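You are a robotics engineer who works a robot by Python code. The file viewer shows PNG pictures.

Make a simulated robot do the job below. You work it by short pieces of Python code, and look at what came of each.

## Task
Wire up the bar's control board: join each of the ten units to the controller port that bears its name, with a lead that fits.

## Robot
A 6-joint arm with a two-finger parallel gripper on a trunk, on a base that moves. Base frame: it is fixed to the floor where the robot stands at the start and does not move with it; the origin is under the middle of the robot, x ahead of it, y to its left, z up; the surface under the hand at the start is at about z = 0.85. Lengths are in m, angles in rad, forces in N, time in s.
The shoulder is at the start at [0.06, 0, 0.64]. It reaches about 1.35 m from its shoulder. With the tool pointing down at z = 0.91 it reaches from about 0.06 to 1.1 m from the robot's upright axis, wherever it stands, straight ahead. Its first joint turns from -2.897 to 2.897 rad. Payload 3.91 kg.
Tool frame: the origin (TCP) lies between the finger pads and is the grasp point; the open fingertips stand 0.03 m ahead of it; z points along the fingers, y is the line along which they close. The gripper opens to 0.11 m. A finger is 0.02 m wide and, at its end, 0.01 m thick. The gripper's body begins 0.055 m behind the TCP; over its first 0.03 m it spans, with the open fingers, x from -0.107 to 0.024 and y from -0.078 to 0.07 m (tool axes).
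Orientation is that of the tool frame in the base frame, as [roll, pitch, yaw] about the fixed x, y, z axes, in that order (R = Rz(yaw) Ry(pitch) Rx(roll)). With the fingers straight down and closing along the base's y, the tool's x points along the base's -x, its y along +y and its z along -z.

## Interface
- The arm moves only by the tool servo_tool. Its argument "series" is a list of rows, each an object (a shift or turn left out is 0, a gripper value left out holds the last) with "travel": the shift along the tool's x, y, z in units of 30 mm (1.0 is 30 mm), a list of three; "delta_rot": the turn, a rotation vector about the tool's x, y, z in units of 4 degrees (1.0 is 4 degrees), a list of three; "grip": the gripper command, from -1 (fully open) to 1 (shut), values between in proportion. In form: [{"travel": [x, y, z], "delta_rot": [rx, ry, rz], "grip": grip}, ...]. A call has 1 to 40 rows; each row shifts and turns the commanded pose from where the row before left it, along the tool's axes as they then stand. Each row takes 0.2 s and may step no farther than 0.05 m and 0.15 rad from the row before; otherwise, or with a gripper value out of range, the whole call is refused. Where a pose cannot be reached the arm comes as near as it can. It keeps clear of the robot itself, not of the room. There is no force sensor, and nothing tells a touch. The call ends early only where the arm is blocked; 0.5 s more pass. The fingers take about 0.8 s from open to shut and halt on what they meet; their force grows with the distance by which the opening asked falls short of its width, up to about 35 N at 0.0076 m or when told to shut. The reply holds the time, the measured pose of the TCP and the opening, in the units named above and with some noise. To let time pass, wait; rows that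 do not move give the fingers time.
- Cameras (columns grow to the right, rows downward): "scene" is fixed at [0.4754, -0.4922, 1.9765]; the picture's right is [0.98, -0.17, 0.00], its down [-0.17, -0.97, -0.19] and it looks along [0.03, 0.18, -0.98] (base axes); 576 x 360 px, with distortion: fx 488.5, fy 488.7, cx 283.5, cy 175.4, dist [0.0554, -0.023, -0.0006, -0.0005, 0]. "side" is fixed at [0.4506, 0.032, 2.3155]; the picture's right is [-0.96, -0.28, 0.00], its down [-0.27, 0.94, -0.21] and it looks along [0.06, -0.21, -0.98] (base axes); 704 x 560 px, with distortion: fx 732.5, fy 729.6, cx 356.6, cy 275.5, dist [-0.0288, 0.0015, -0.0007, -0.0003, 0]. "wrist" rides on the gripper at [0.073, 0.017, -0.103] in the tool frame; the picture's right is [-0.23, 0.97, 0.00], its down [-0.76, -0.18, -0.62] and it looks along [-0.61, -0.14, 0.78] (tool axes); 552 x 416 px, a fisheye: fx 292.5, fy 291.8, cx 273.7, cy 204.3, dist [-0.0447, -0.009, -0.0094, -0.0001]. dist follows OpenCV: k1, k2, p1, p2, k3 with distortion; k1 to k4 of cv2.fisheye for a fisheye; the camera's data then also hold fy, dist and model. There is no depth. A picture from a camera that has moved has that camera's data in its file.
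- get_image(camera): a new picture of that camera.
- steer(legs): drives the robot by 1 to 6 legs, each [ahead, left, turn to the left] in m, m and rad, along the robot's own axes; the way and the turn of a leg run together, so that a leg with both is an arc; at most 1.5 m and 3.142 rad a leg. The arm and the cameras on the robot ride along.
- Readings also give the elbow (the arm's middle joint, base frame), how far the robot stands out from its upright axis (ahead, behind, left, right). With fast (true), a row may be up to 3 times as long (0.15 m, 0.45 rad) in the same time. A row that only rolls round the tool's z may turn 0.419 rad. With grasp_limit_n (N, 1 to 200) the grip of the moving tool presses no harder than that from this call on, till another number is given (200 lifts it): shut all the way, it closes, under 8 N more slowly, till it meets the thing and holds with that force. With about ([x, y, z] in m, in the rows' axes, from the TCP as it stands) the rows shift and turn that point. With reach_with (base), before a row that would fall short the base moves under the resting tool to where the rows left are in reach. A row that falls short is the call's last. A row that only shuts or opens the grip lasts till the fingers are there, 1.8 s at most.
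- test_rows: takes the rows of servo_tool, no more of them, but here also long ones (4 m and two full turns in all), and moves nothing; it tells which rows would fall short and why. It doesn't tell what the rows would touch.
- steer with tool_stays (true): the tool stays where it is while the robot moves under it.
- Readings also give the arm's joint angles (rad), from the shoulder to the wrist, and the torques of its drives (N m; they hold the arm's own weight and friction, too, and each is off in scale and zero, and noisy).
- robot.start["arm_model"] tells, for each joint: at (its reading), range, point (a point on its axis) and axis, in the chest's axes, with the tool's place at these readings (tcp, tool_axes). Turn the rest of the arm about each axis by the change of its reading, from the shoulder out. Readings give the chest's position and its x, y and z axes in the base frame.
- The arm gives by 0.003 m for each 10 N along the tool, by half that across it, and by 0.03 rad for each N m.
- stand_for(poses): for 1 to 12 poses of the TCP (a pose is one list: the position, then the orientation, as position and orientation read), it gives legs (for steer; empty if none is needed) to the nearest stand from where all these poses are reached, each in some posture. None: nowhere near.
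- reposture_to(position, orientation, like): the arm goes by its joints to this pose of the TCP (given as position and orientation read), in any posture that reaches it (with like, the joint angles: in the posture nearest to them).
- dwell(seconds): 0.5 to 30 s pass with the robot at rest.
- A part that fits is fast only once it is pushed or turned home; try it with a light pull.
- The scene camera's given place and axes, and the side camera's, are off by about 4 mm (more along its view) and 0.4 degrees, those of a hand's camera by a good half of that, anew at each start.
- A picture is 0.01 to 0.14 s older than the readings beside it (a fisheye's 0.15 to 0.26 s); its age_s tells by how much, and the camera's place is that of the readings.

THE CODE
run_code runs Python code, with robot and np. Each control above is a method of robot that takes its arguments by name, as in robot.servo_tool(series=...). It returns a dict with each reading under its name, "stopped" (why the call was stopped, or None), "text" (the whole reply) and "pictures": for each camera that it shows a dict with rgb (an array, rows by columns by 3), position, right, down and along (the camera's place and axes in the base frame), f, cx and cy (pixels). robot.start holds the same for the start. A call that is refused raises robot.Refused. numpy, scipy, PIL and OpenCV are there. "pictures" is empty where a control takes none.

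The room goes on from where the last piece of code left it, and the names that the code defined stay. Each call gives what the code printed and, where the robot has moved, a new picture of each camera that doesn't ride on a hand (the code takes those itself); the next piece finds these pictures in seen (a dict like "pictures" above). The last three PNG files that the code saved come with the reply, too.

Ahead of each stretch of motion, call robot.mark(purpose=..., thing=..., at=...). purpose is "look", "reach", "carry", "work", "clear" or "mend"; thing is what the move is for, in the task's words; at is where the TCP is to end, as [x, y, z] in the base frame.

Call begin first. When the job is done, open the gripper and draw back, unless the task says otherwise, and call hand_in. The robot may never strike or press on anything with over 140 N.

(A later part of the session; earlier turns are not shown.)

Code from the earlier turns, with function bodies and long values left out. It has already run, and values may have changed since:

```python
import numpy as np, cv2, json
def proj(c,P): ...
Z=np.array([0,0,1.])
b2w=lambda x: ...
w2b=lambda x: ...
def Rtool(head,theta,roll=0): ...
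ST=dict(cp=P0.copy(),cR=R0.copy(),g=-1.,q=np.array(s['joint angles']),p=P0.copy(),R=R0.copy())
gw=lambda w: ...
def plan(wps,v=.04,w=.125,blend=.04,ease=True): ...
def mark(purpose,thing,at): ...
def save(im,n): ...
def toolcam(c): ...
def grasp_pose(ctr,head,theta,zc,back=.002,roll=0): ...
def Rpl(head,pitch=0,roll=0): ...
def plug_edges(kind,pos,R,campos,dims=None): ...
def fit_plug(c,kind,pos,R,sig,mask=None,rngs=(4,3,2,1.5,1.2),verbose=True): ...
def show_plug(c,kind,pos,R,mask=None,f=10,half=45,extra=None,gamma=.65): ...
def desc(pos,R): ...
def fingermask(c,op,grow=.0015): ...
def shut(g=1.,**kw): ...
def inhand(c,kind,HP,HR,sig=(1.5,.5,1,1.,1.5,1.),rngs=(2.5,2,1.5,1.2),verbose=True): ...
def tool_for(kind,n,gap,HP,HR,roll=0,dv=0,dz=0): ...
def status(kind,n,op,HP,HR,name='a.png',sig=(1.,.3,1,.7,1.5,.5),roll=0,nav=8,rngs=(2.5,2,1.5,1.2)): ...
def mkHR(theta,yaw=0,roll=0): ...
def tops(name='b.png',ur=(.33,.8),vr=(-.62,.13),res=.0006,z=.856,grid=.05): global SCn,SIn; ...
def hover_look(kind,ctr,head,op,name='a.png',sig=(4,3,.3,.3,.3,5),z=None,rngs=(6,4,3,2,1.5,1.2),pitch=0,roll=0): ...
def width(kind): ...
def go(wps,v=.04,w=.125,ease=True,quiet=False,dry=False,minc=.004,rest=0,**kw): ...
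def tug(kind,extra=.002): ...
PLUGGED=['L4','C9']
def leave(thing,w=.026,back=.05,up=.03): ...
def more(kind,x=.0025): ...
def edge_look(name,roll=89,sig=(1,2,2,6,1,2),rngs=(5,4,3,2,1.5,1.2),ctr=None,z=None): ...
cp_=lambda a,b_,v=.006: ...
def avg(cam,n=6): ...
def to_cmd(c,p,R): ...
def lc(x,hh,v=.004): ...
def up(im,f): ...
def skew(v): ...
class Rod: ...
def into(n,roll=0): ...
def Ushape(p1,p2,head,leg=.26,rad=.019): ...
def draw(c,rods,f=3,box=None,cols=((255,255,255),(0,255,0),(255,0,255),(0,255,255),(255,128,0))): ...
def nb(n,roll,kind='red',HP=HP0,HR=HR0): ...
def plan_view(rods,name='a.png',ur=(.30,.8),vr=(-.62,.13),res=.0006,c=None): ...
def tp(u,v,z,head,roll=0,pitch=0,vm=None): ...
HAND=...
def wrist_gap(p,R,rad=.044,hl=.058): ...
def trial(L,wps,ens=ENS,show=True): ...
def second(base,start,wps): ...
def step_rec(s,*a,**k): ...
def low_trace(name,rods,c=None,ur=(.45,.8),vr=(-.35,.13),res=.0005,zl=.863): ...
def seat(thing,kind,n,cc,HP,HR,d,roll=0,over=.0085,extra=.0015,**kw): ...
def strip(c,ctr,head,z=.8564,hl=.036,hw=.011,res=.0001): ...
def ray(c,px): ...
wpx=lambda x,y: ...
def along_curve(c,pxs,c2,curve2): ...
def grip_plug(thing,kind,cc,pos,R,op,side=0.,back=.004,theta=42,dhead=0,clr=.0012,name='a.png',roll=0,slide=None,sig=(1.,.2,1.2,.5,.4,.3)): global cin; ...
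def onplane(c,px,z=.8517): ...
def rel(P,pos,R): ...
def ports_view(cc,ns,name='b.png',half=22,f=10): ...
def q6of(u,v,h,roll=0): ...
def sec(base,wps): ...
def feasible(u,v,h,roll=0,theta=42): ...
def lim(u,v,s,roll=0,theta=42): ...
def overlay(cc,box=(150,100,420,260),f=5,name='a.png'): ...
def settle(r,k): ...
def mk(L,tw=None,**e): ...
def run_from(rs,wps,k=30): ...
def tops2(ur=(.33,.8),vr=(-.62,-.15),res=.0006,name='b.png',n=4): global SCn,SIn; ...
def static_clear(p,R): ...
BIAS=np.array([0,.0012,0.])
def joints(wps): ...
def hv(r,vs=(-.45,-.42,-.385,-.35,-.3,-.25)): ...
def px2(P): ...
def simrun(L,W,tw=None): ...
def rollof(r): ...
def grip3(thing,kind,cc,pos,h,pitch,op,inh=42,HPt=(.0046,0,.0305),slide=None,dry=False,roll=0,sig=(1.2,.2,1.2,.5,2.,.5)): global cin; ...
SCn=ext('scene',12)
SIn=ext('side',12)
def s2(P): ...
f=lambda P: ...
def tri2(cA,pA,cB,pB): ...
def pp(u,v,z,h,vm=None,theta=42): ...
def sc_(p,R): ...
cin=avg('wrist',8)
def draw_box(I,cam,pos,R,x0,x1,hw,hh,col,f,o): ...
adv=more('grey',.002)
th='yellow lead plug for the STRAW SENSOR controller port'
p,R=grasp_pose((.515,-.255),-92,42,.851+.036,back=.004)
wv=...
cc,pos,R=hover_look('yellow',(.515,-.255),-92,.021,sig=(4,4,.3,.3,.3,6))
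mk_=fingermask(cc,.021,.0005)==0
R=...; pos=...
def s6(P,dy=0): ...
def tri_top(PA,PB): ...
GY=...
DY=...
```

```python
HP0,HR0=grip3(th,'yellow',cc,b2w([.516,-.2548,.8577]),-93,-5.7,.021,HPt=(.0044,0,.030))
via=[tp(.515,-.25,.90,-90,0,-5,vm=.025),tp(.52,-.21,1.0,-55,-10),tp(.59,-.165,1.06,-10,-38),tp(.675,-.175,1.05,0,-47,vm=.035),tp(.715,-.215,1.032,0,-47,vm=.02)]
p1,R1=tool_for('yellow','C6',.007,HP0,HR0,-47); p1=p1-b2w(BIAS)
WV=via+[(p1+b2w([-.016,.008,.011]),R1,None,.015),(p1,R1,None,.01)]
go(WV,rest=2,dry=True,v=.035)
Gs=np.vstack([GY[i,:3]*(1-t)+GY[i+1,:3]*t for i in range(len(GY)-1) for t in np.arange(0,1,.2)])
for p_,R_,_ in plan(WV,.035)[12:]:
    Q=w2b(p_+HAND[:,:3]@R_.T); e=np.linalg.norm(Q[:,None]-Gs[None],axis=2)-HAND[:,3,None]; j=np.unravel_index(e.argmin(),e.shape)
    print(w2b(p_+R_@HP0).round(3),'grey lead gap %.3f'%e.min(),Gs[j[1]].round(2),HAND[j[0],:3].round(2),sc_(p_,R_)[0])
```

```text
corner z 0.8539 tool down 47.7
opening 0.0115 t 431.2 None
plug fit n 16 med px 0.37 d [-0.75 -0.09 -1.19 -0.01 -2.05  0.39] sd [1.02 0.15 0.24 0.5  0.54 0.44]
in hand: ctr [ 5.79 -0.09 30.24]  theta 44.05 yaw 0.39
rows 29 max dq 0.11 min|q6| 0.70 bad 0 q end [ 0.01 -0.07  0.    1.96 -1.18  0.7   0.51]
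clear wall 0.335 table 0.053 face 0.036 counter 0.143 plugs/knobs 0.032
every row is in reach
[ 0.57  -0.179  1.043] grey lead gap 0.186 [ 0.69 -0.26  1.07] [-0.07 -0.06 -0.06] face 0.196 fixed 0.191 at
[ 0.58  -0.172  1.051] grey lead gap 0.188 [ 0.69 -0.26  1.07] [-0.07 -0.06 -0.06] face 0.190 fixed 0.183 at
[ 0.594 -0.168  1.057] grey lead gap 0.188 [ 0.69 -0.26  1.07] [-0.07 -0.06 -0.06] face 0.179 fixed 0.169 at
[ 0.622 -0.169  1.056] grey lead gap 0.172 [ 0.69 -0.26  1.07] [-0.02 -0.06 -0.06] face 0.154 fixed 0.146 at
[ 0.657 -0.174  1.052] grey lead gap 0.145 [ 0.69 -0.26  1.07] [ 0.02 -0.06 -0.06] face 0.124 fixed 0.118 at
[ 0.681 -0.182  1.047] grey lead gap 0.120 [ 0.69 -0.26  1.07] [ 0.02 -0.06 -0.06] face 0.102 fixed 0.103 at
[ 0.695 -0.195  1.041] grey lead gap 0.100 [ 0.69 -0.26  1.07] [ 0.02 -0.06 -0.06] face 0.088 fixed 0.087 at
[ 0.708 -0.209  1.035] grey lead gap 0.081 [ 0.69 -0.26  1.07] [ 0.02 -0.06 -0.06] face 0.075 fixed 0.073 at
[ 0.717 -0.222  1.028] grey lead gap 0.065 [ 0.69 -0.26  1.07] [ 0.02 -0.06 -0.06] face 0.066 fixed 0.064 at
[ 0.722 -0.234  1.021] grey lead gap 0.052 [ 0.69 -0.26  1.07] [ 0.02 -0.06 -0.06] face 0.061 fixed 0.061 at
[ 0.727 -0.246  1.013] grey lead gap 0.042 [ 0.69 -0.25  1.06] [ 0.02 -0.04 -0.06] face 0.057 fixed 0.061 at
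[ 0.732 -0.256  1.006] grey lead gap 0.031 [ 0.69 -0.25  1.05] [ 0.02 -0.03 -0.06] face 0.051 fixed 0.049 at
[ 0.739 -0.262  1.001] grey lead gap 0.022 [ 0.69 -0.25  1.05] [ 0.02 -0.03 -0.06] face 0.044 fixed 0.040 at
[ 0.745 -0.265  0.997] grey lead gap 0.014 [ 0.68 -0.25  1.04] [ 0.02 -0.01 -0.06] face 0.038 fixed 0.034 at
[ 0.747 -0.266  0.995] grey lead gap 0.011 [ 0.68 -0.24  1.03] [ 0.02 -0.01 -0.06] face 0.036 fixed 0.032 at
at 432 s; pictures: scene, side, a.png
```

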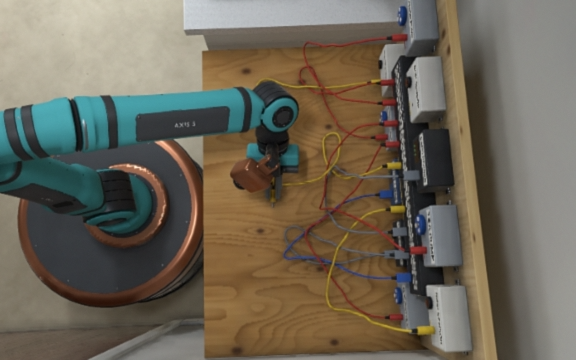

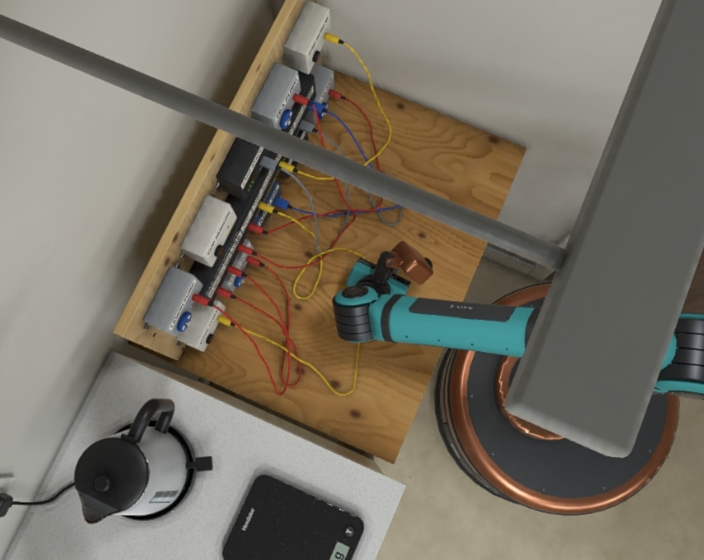

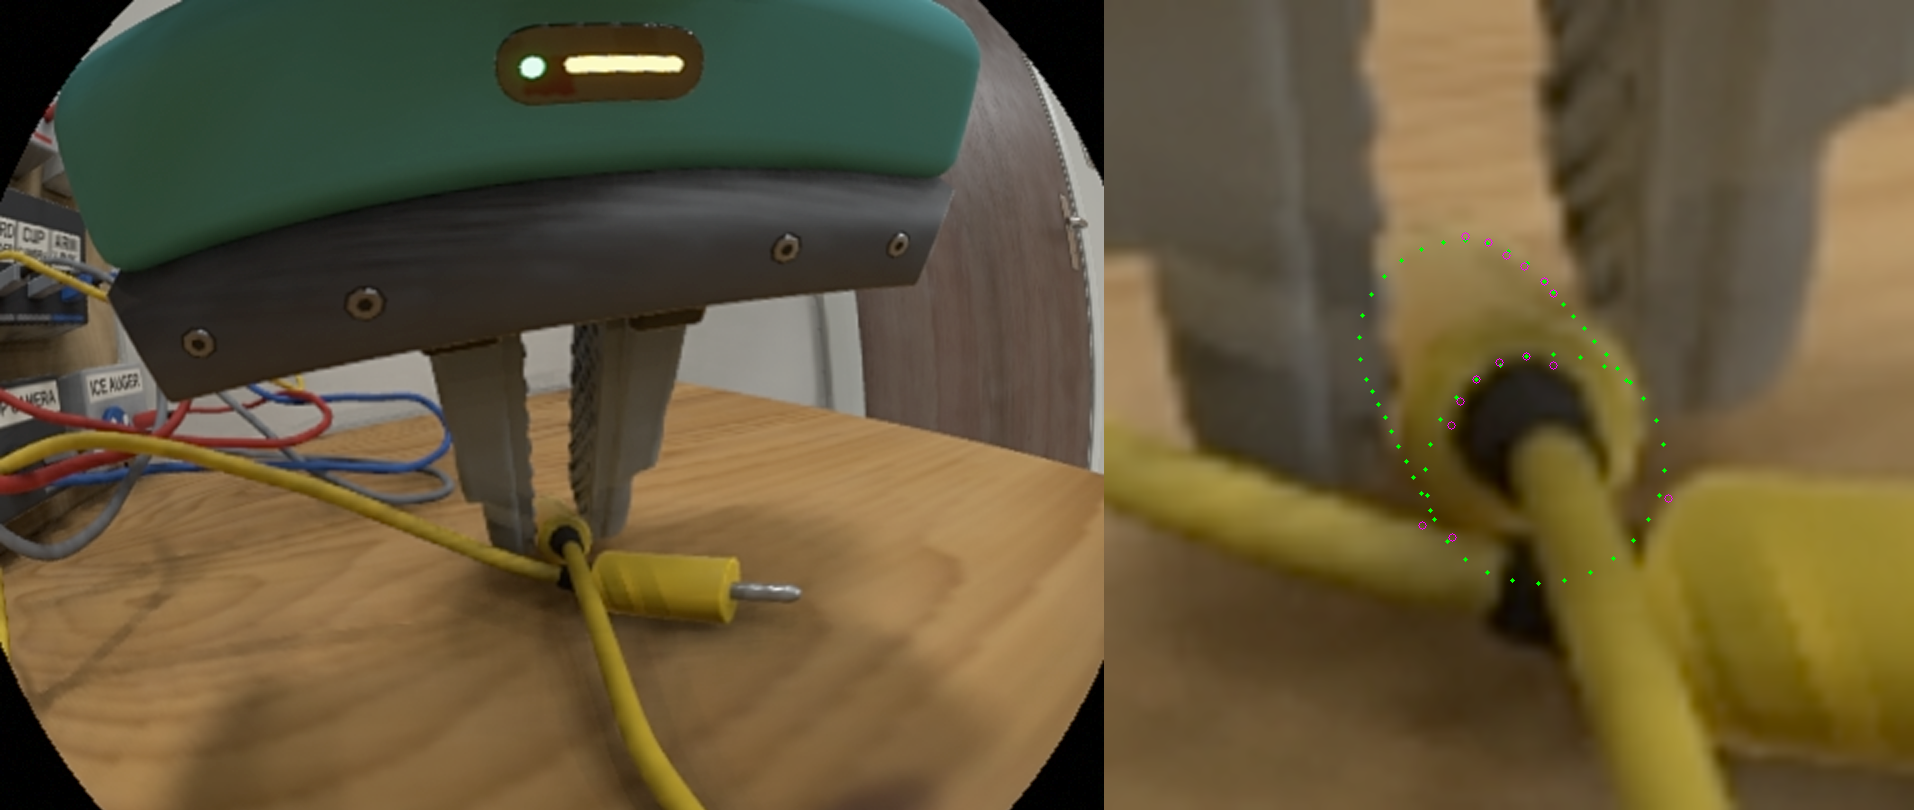

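```python
HP0,HR0,im=inhand(cin,'yellow',np.array([.0041,.0001,.0302]),mkHR(41),(.7,.2,.5,.5,1.,.4),rngs=(1.5,1.2)); save(im,'b.png')
assert abs(HP0[0]-.0041)<.0012
via=[tp(.515,-.25,.90,-90,0,-5,vm=.025),tp(.52,-.21,1.0,-55,-10),tp(.59,-.17,1.06,-10,-38),tp(.675,-.185,1.05,0,-47,vm=.035),tp(.713,-.22,1.032,0,-47,vm=.02)]
p1,R1=tool_for('yellow','C6',.008,HP0,HR0,-47); p1=p1-b2w(BIAS)
WV=via+[(p1+b2w([-.014,.008,.011]),R1,None,.015),(p1,R1,None,.01)]
mark('carry',th,p1); go(WV,rest=2,v=.035)
cc,HP,HR,d=status('yellow','C6',width('yellow'),HP0,HR0,sig=(.8,.2,.8,.4,1.5,.4))
```

```text
plug fit n 15 med px 0.23 d [ 0.47  0.22 -0.03  0.    1.87  0.11] sd [0.6  0.13 0.17 0.5  0.51 0.37]
in hand: ctr [ 3.81  0.32 30.57]  theta 39.13 yaw 0.11
rows 29 max dq 0.12 min|q6| 0.60 bad 0 q end [ 0.03 -0.1   0.    2.01 -1.27  0.6   0.58]
clear wall 0.328 table 0.053 face 0.052 counter 0.129 plugs/knobs 0.035
t 437.5 tcp(b) [ 0.7245 -0.249   1.0097] err mm [-0.2  1.2 -0.7] rot mrad [-4.4 -6.1  0.4] open 0.0115
reg edges 355 med 0.042  dp [-1.74  0.4   0.15] dr [ 0.5 -0.3  0.7] sd [0.08 0.12 0.12 0.19 0.64 0.6 ]
plug fit n 15 med px 0.19 d [-0.25 -0.01  0.33  0.01 -2.49 -0.26] sd [0.69 0.12 0.2  0.4  0.8  0.35]
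in hand: ctr [ 3.72  0.31 30.17]  theta 41.62 yaw -0.15
tip - port mm [-8.87  1.47  0.5 ] | uvz [ 0.7452 -0.2644  0.9944] head 1.6 pitch 2.3 roll -47.4
cam-implied - cmd [-0.69  1.73 -1.09] [-5.8 -7.  -0.4] cam in measured tool [ 0.0731  0.0177 -0.1034]
at 438 s; pictures: scene, side, b.png, a.png
```

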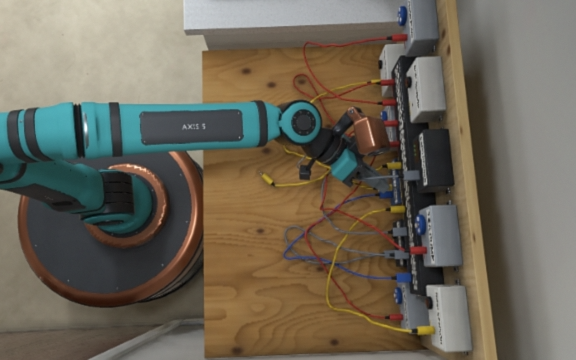

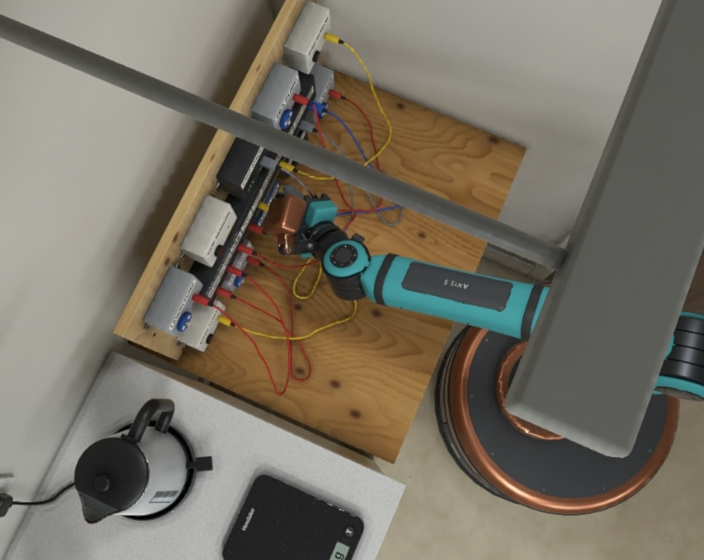

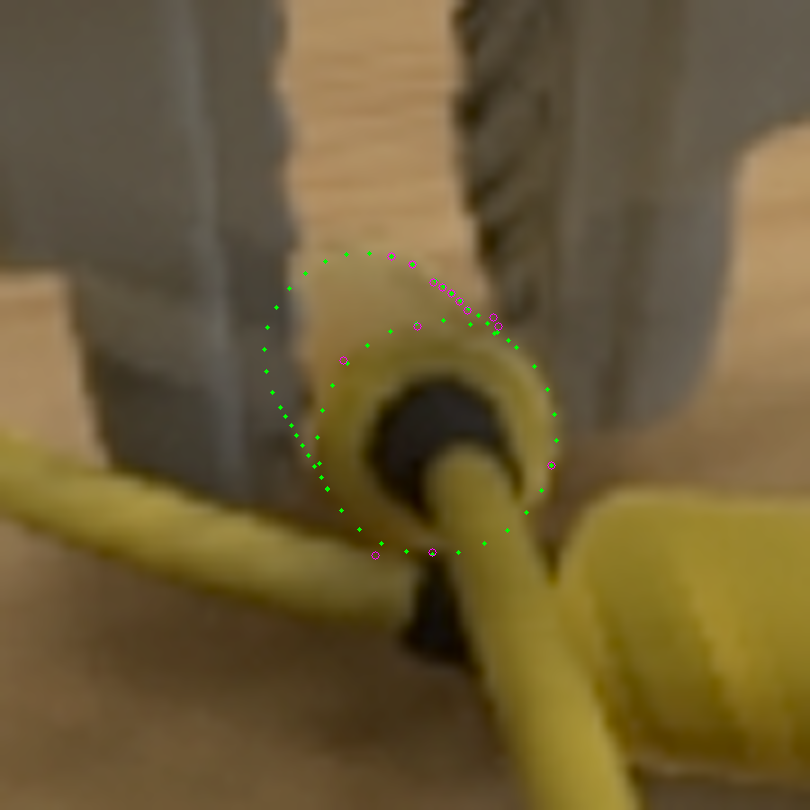

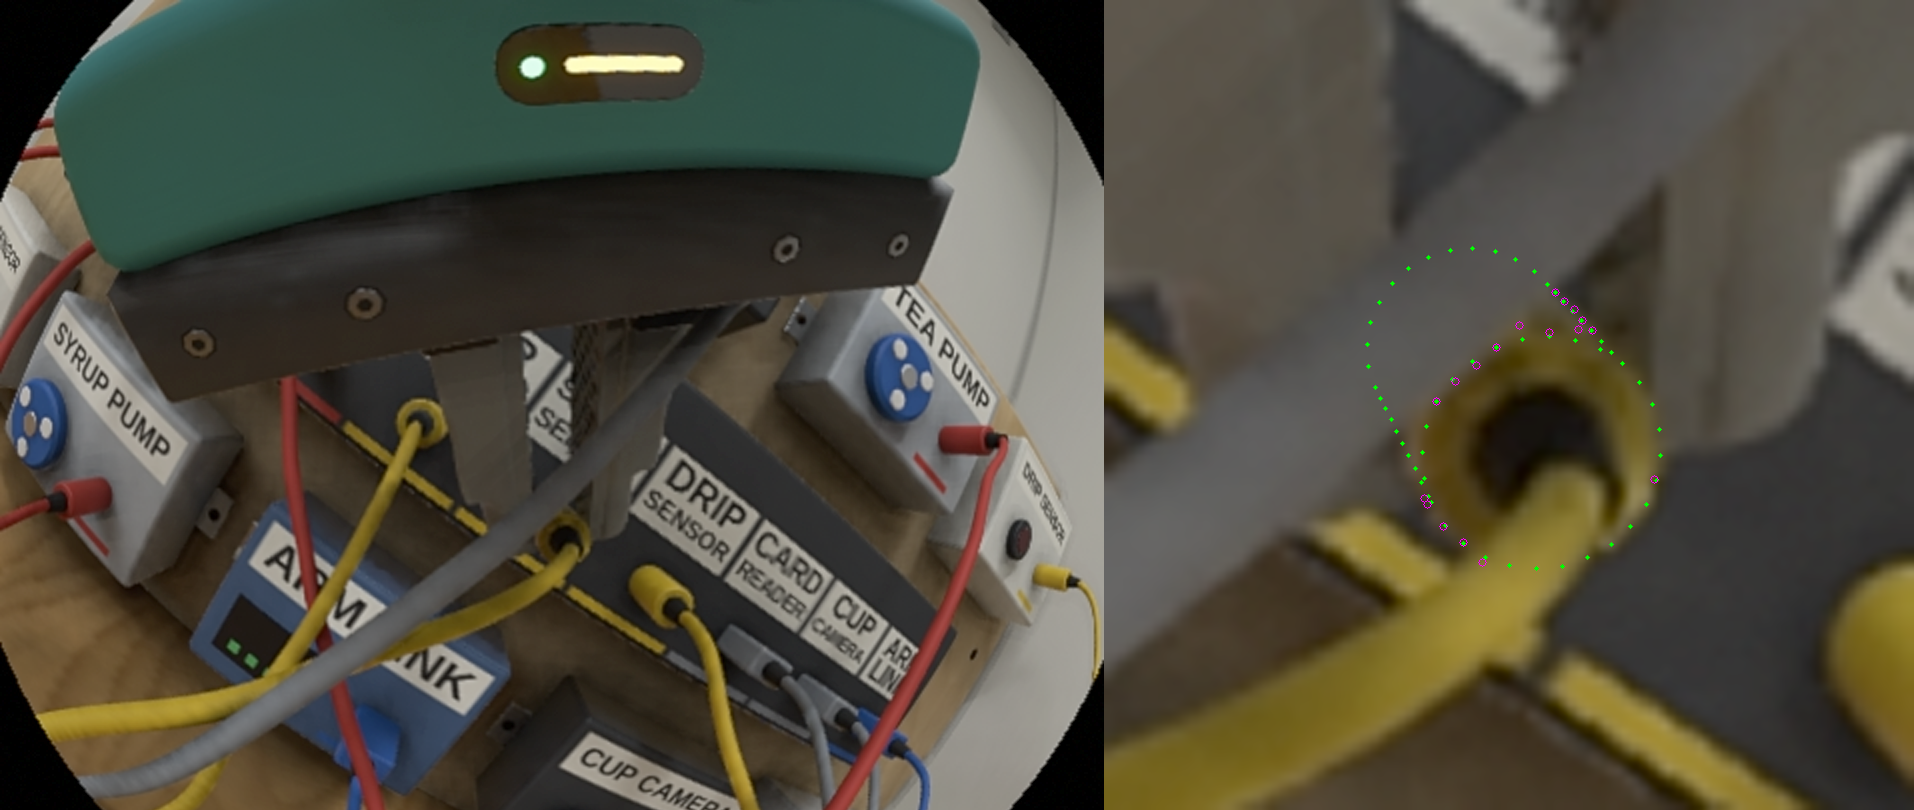

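```python
def outline(c,HP_,HR_,f=14,half=28,chroma=True):
    tc=toolcam(c); ctr=proj(tc,np.array([[.004,0,.030]]))[0]; o=np.round(ctr-half).astype(int)
    a=c['rgb'][o[1]:o[1]+2*half,o[0]:o[0]+2*half].astype(float)
    if chroma: m=(a[...,1]+3)/(a[...,0]+3); m=np.clip((m-.72)/(.98-.72),0,1)*255; a=np.dstack([m]*3)
    else: a=np.clip(a*1.3,0,255)
    I=cv2.resize(a.astype(np.uint8),None,fx=f,fy=f,interpolation=cv2.INTER_CUBIC)
    P,T,tag=plug_edges('yellow',HP_,HR_,tc['position']); q=(proj(tc,HP_+P@HR_.T)-o+.5)*f-.5
    for x in q: cv2.circle(I,tuple(np.round(x).astype(int)),2,(255,0,0),-1)
    return I[::-1,::-1]
c=avg('wrist',12)
save(np.vstack([np.hstack([outline(cin,HP,HR,chroma=False),outline(cin,HP,HR)]),np.hstack([outline(c,HP,HR,chroma=False),outline(c,HP,HR)])]),'b.png')
```

```text
at 438 s; pictures: b.png
```

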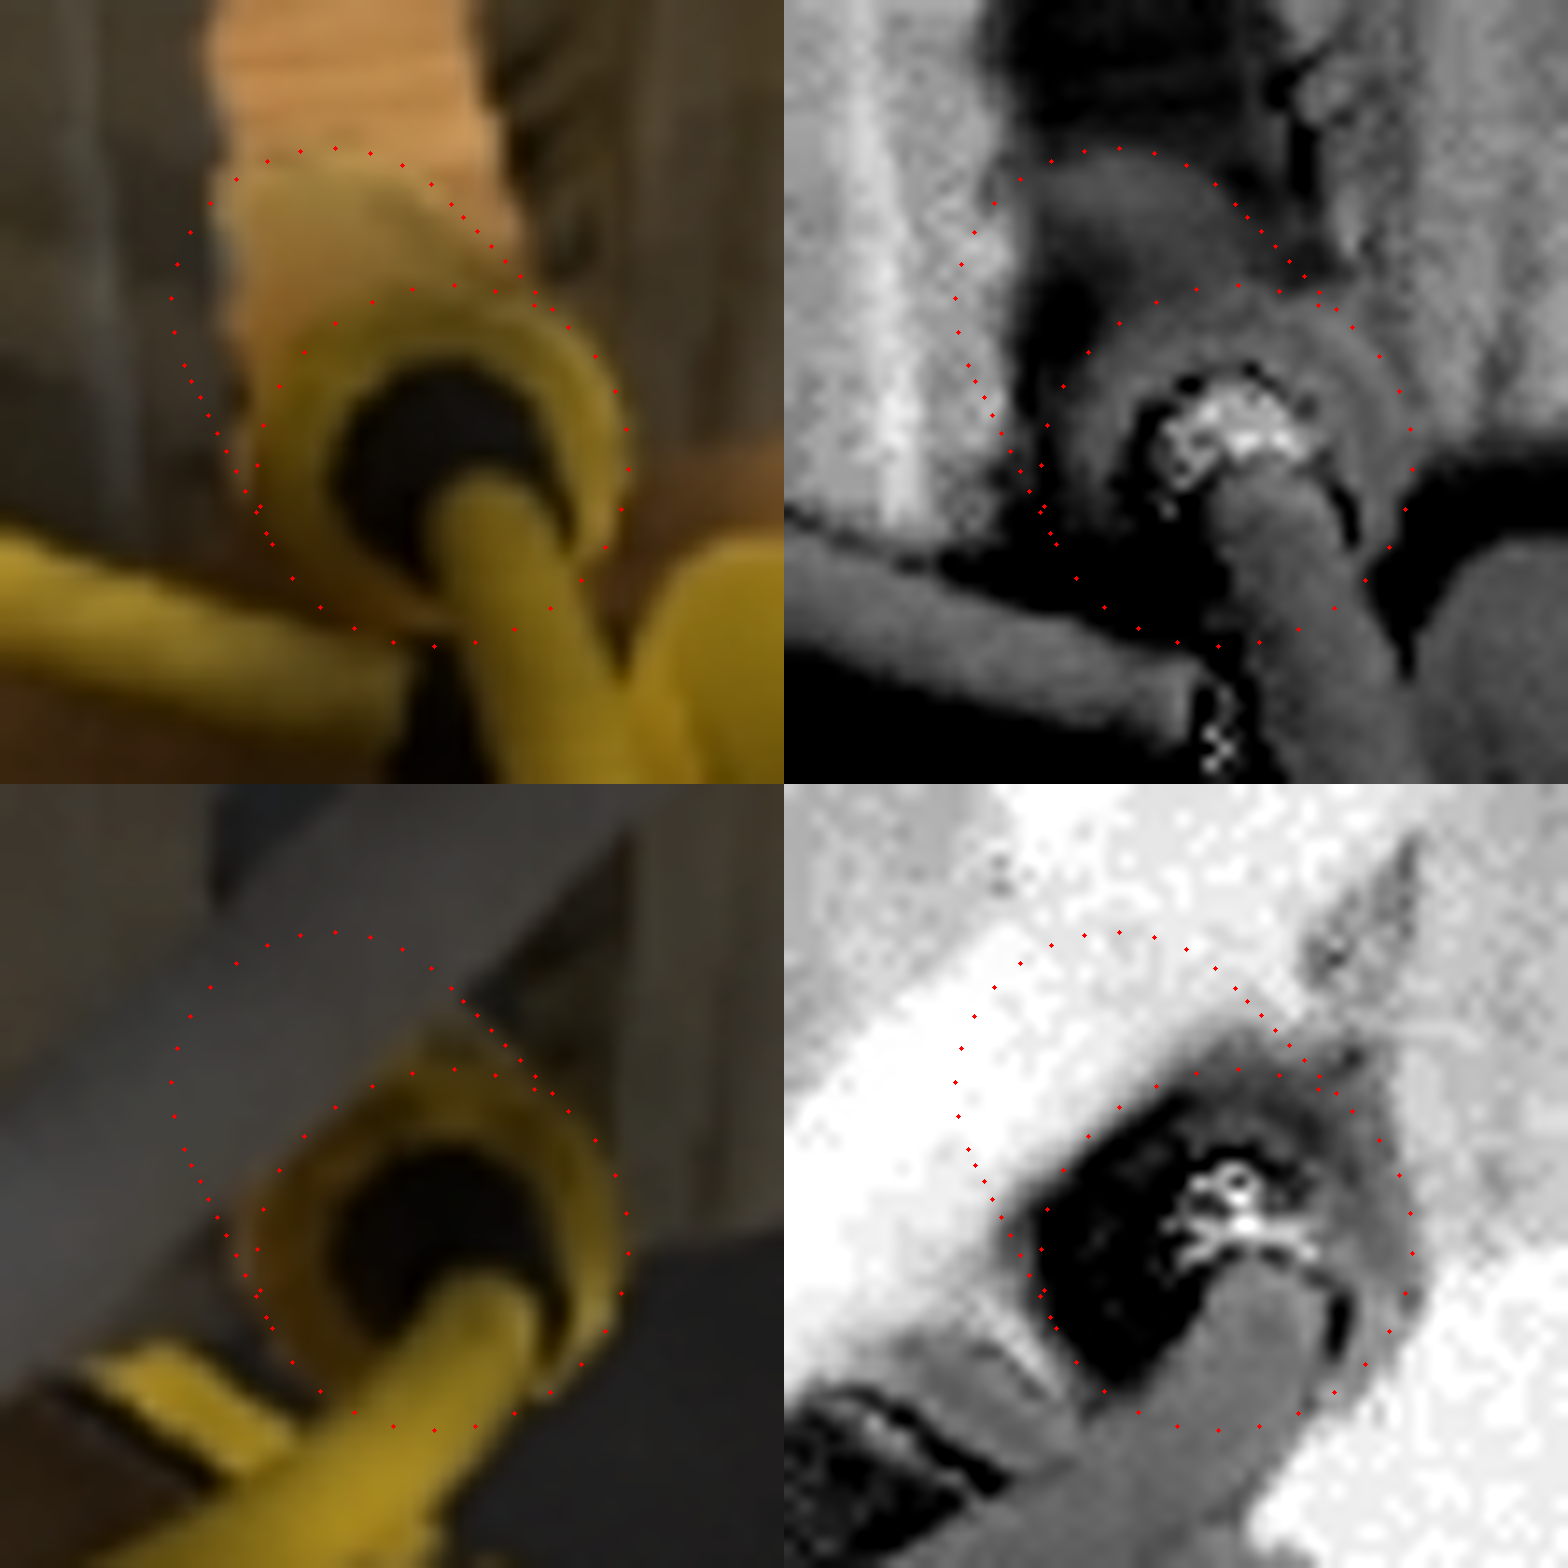

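```python
ok=seat(th,'yellow','C6',cc,HP,HR,d,roll=-47,over=.009,gap=.004,gain=.95); print(ok)
tops('b.png',(.42,.83),(-.45,.10),.0006)
```

```text
reg edges 382 med 0.050  dp [-1.91 -0.17  0.31] dr [-1.1 -2.2 -1.7] sd [0.07 0.08 0.09 0.15 0.51 0.48]
plug fit n 18 med px 0.35 d [-0.17 -0.05 -0.14  0.   -0.69 -0.33] sd [0.39 0.12 0.12 0.4  0.32 0.27]
in hand: ctr [ 3.93  0.26 30.13]  theta 42.31 yaw -0.48
tip - port mm [14.38 -0.04 -0.02] | uvz [ 0.7684 -0.2648  0.995 ] head -0.6 pitch -0.1 roll -47.3
cam-implied - cmd [-8.65  2.53 -0.77] [-11.5   6.7 -16.3] cam in measured tool [ 0.0741  0.0179 -0.1039]
body front to face mm -0.4  lag mm 8.0 force [17.7 -0.2  2.6]
light pull: hand came back -0.8 mm force [-6.8  0.9  1. ]
True
at 441 s; pictures: scene, side, a.png, b.png
```

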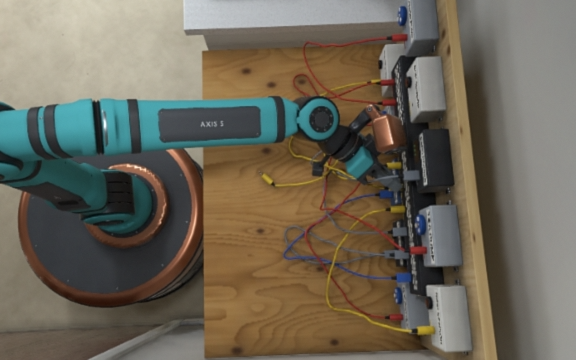

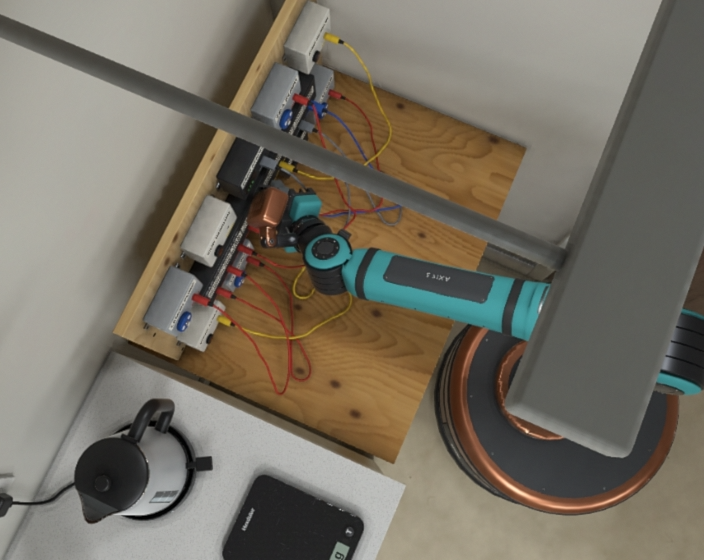

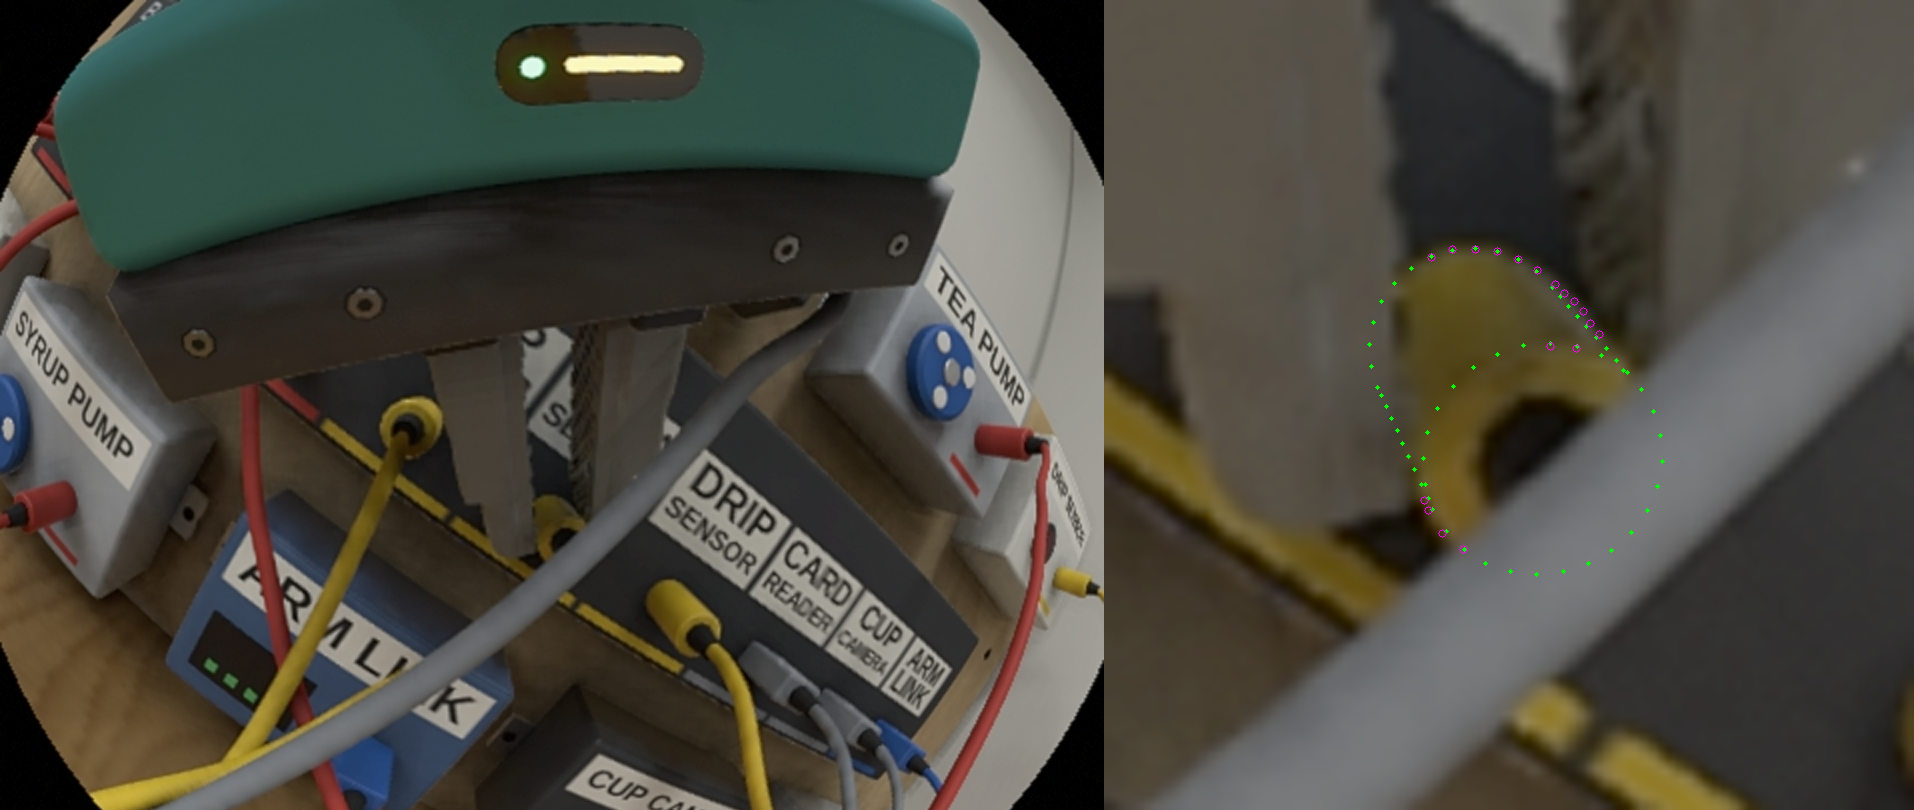

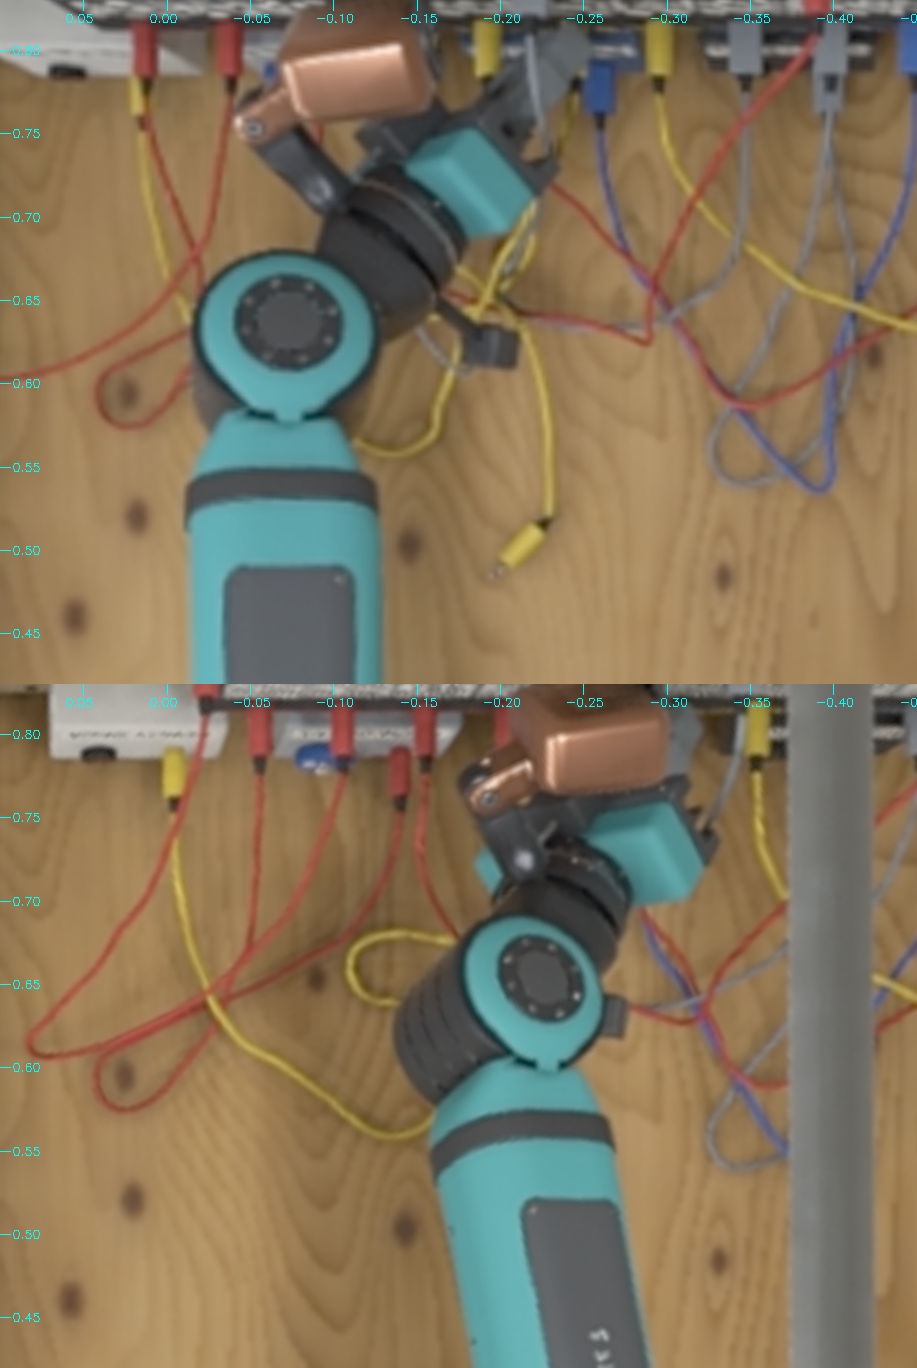

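```python
PLUGGED.append('C6')
wv=[tp(.748,-.259,1.002,0,-47,vm=.015),tp(.713,-.222,1.032,0,-47,vm=.025),tp(.67,-.185,1.055,0,-45,vm=.035)]
p,R=grasp_pose((.50,-.213),136,52,.851+.034,back=.0055)
wv2=[tp(.57,-.18,1.08,15,-20),(b2w([.51,-.20,1.05]),Rtool(85,52),None),(p+Z*.04,Rtool(130,53),None),(p,R,None,.025)]
go(wv+wv2,dry=True,rest=2)
```

```text
rows 32 max dq 0.29 min|q6| 0.61 bad 0 q end [ 0.32 -0.02  0.    1.96  0.35  1.76 -2.59]
clear wall 0.206 table 0.087 face 0.023 counter 0.168 plugs/knobs 0.025
every row is in reach
at 441 s; pictures: scene, side
```

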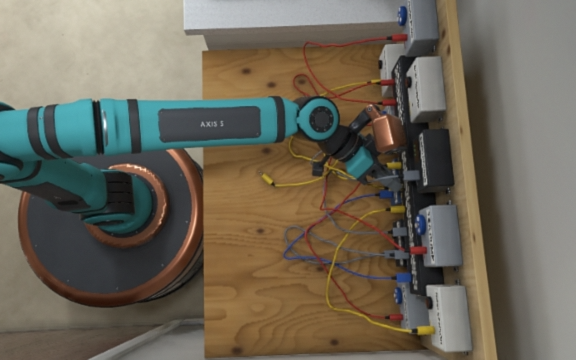

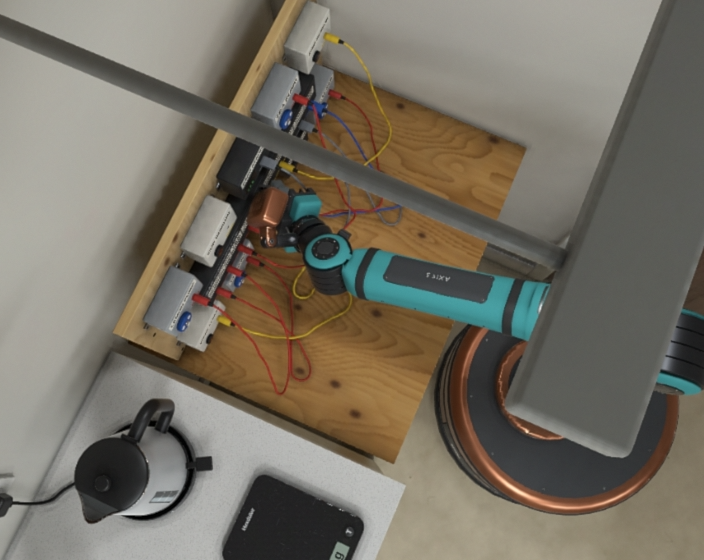

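```python
p0,R0=ST['cp'].copy(),ST['cR'].copy()
wv=[(p0+b2w([-.02,.0065,.0062]),R0,None,.015),(p0+b2w([-.055,.041,.038]),R0,None,.025),(p0+b2w([-.098,.078,.06]),R0,None,.035)]
mark('clear',th,wv[-1][0]); shut(gw(.021))
path=plan(wv+wv2,.04); 
go(wv,quiet=True)
th='yellow lead plug for the CUP SENSOR unit'
mark('reach',th,p-Z*.034); go(wv2,rest=2)
cc,pos,R=hover_look('yellow',(.50,-.213),137,.021,sig=(4,4,.7,.3,3,6),z=.857,pitch=-2)
```

```text
opening 0.0203 t 441.9 None
rows 27 max dq 0.27 min|q6| 0.61 bad 0 q end [ 0.32 -0.02  0.    1.96  0.35  1.76 -2.59]
clear wall 0.206 table 0.087 face 0.113 counter 0.191 plugs/knobs 0.086
t 450.0 tcp(b) [ 0.512  -0.2246  0.9114] err mm [ 0.4 -0.4 -3.4] rot mrad [-11.1  -6.3   2.6] open 0.0205
reg wood 14449 ncc 0.49  dp [ 1.7   0.83 -0.37] dr [1.6 3.  1.9] sd [0.24 0.16 0.12 0.43 0.76 0.76]
cam-implied - cmd [ 1.06 -0.1  -2.36] [-7.9 -3.3  5.4] cam in measured tool [ 0.0729  0.016  -0.1037]
plug fit n 53 med px 0.24 d [-0.47 -2.26 -2.07 -0.   -3.24 -0.82] sd [0.85 0.13 0.49 0.3  0.37 0.29]
uvz [ 0.5019 -0.2117  0.8549] head 136.2 pitch 1.2 roll -0.0
at 450 s; pictures: scene, side, a.png
```

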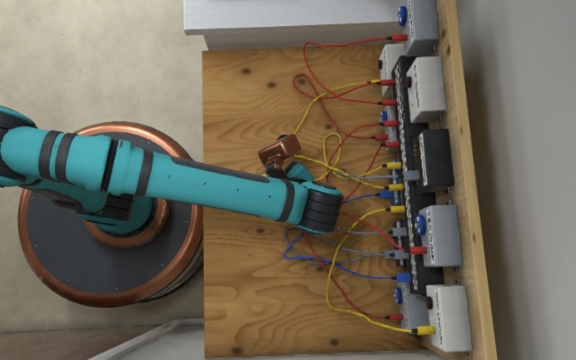

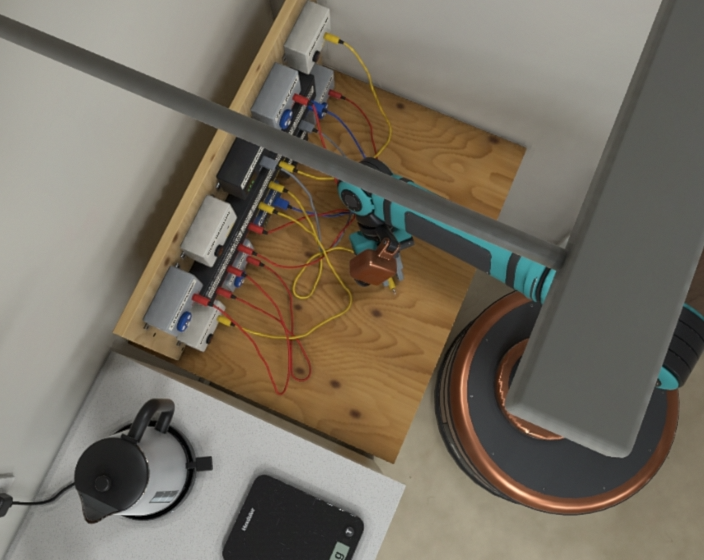

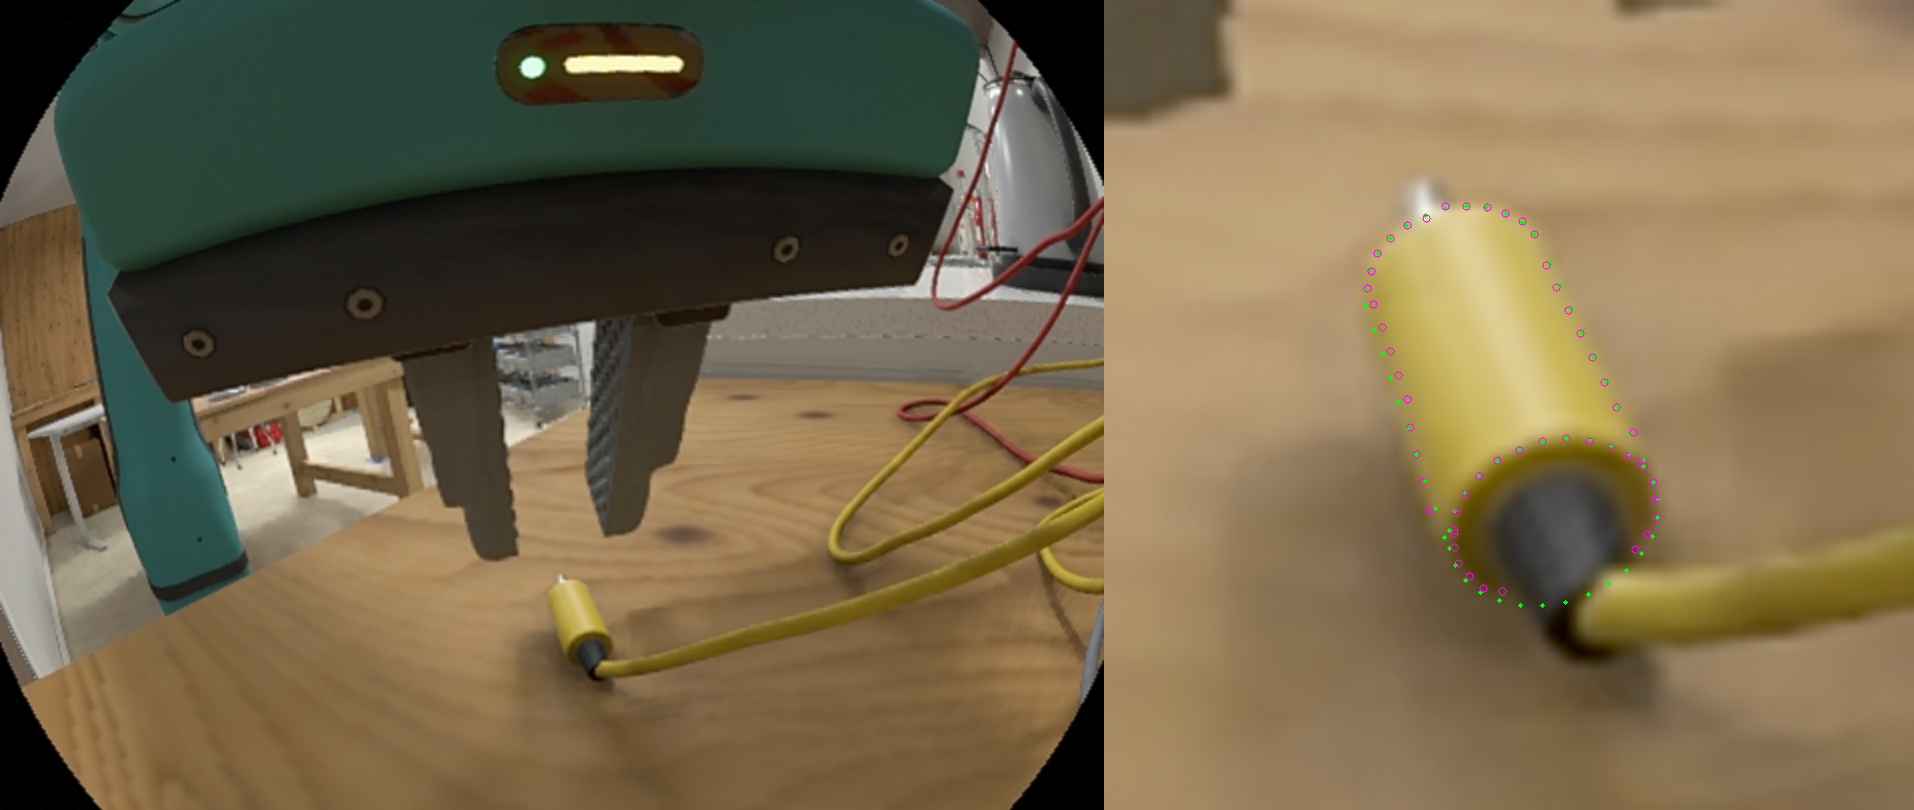

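```python
mk_=fingermask(cc,.021,.0005)==0
pos,R=fit_plug(cc,'yellow',b2w([.503,-.213,.8562]),Rpl(136.2,0,0),(3,3,.3,.3,.3,3),mk_,(2.5,2,1.5,1.2)); print(desc(pos,R))
HP0,HR0=grip_plug(th,'yellow',cc,pos,R,.021,side=0,back=.0052,theta=52,dhead=0,clr=.002)
```

```text
plug fit n 52 med px 0.26 d [-0.22  0.09 -0.15 -0.   -0.35 -0.44] sd [0.43 0.08 0.27 0.3  0.22 0.29]
uvz [ 0.5031 -0.2132  0.856 ] head 135.8 pitch 0.4 roll 0.0
opening 0.0117 t 452.6 None
plug fit n 25 med px 0.20 d [ 0.33  0.18  0.46 -0.    0.07 -0.39] sd [0.68 0.11 0.29 0.5  0.26 0.24]
in hand: ctr [ 3.21  0.18 30.29]  theta 52.03 yaw -0.39
expected [ 3.7  0.  30.4]
at 453 s; pictures: scene, side, a.png
```

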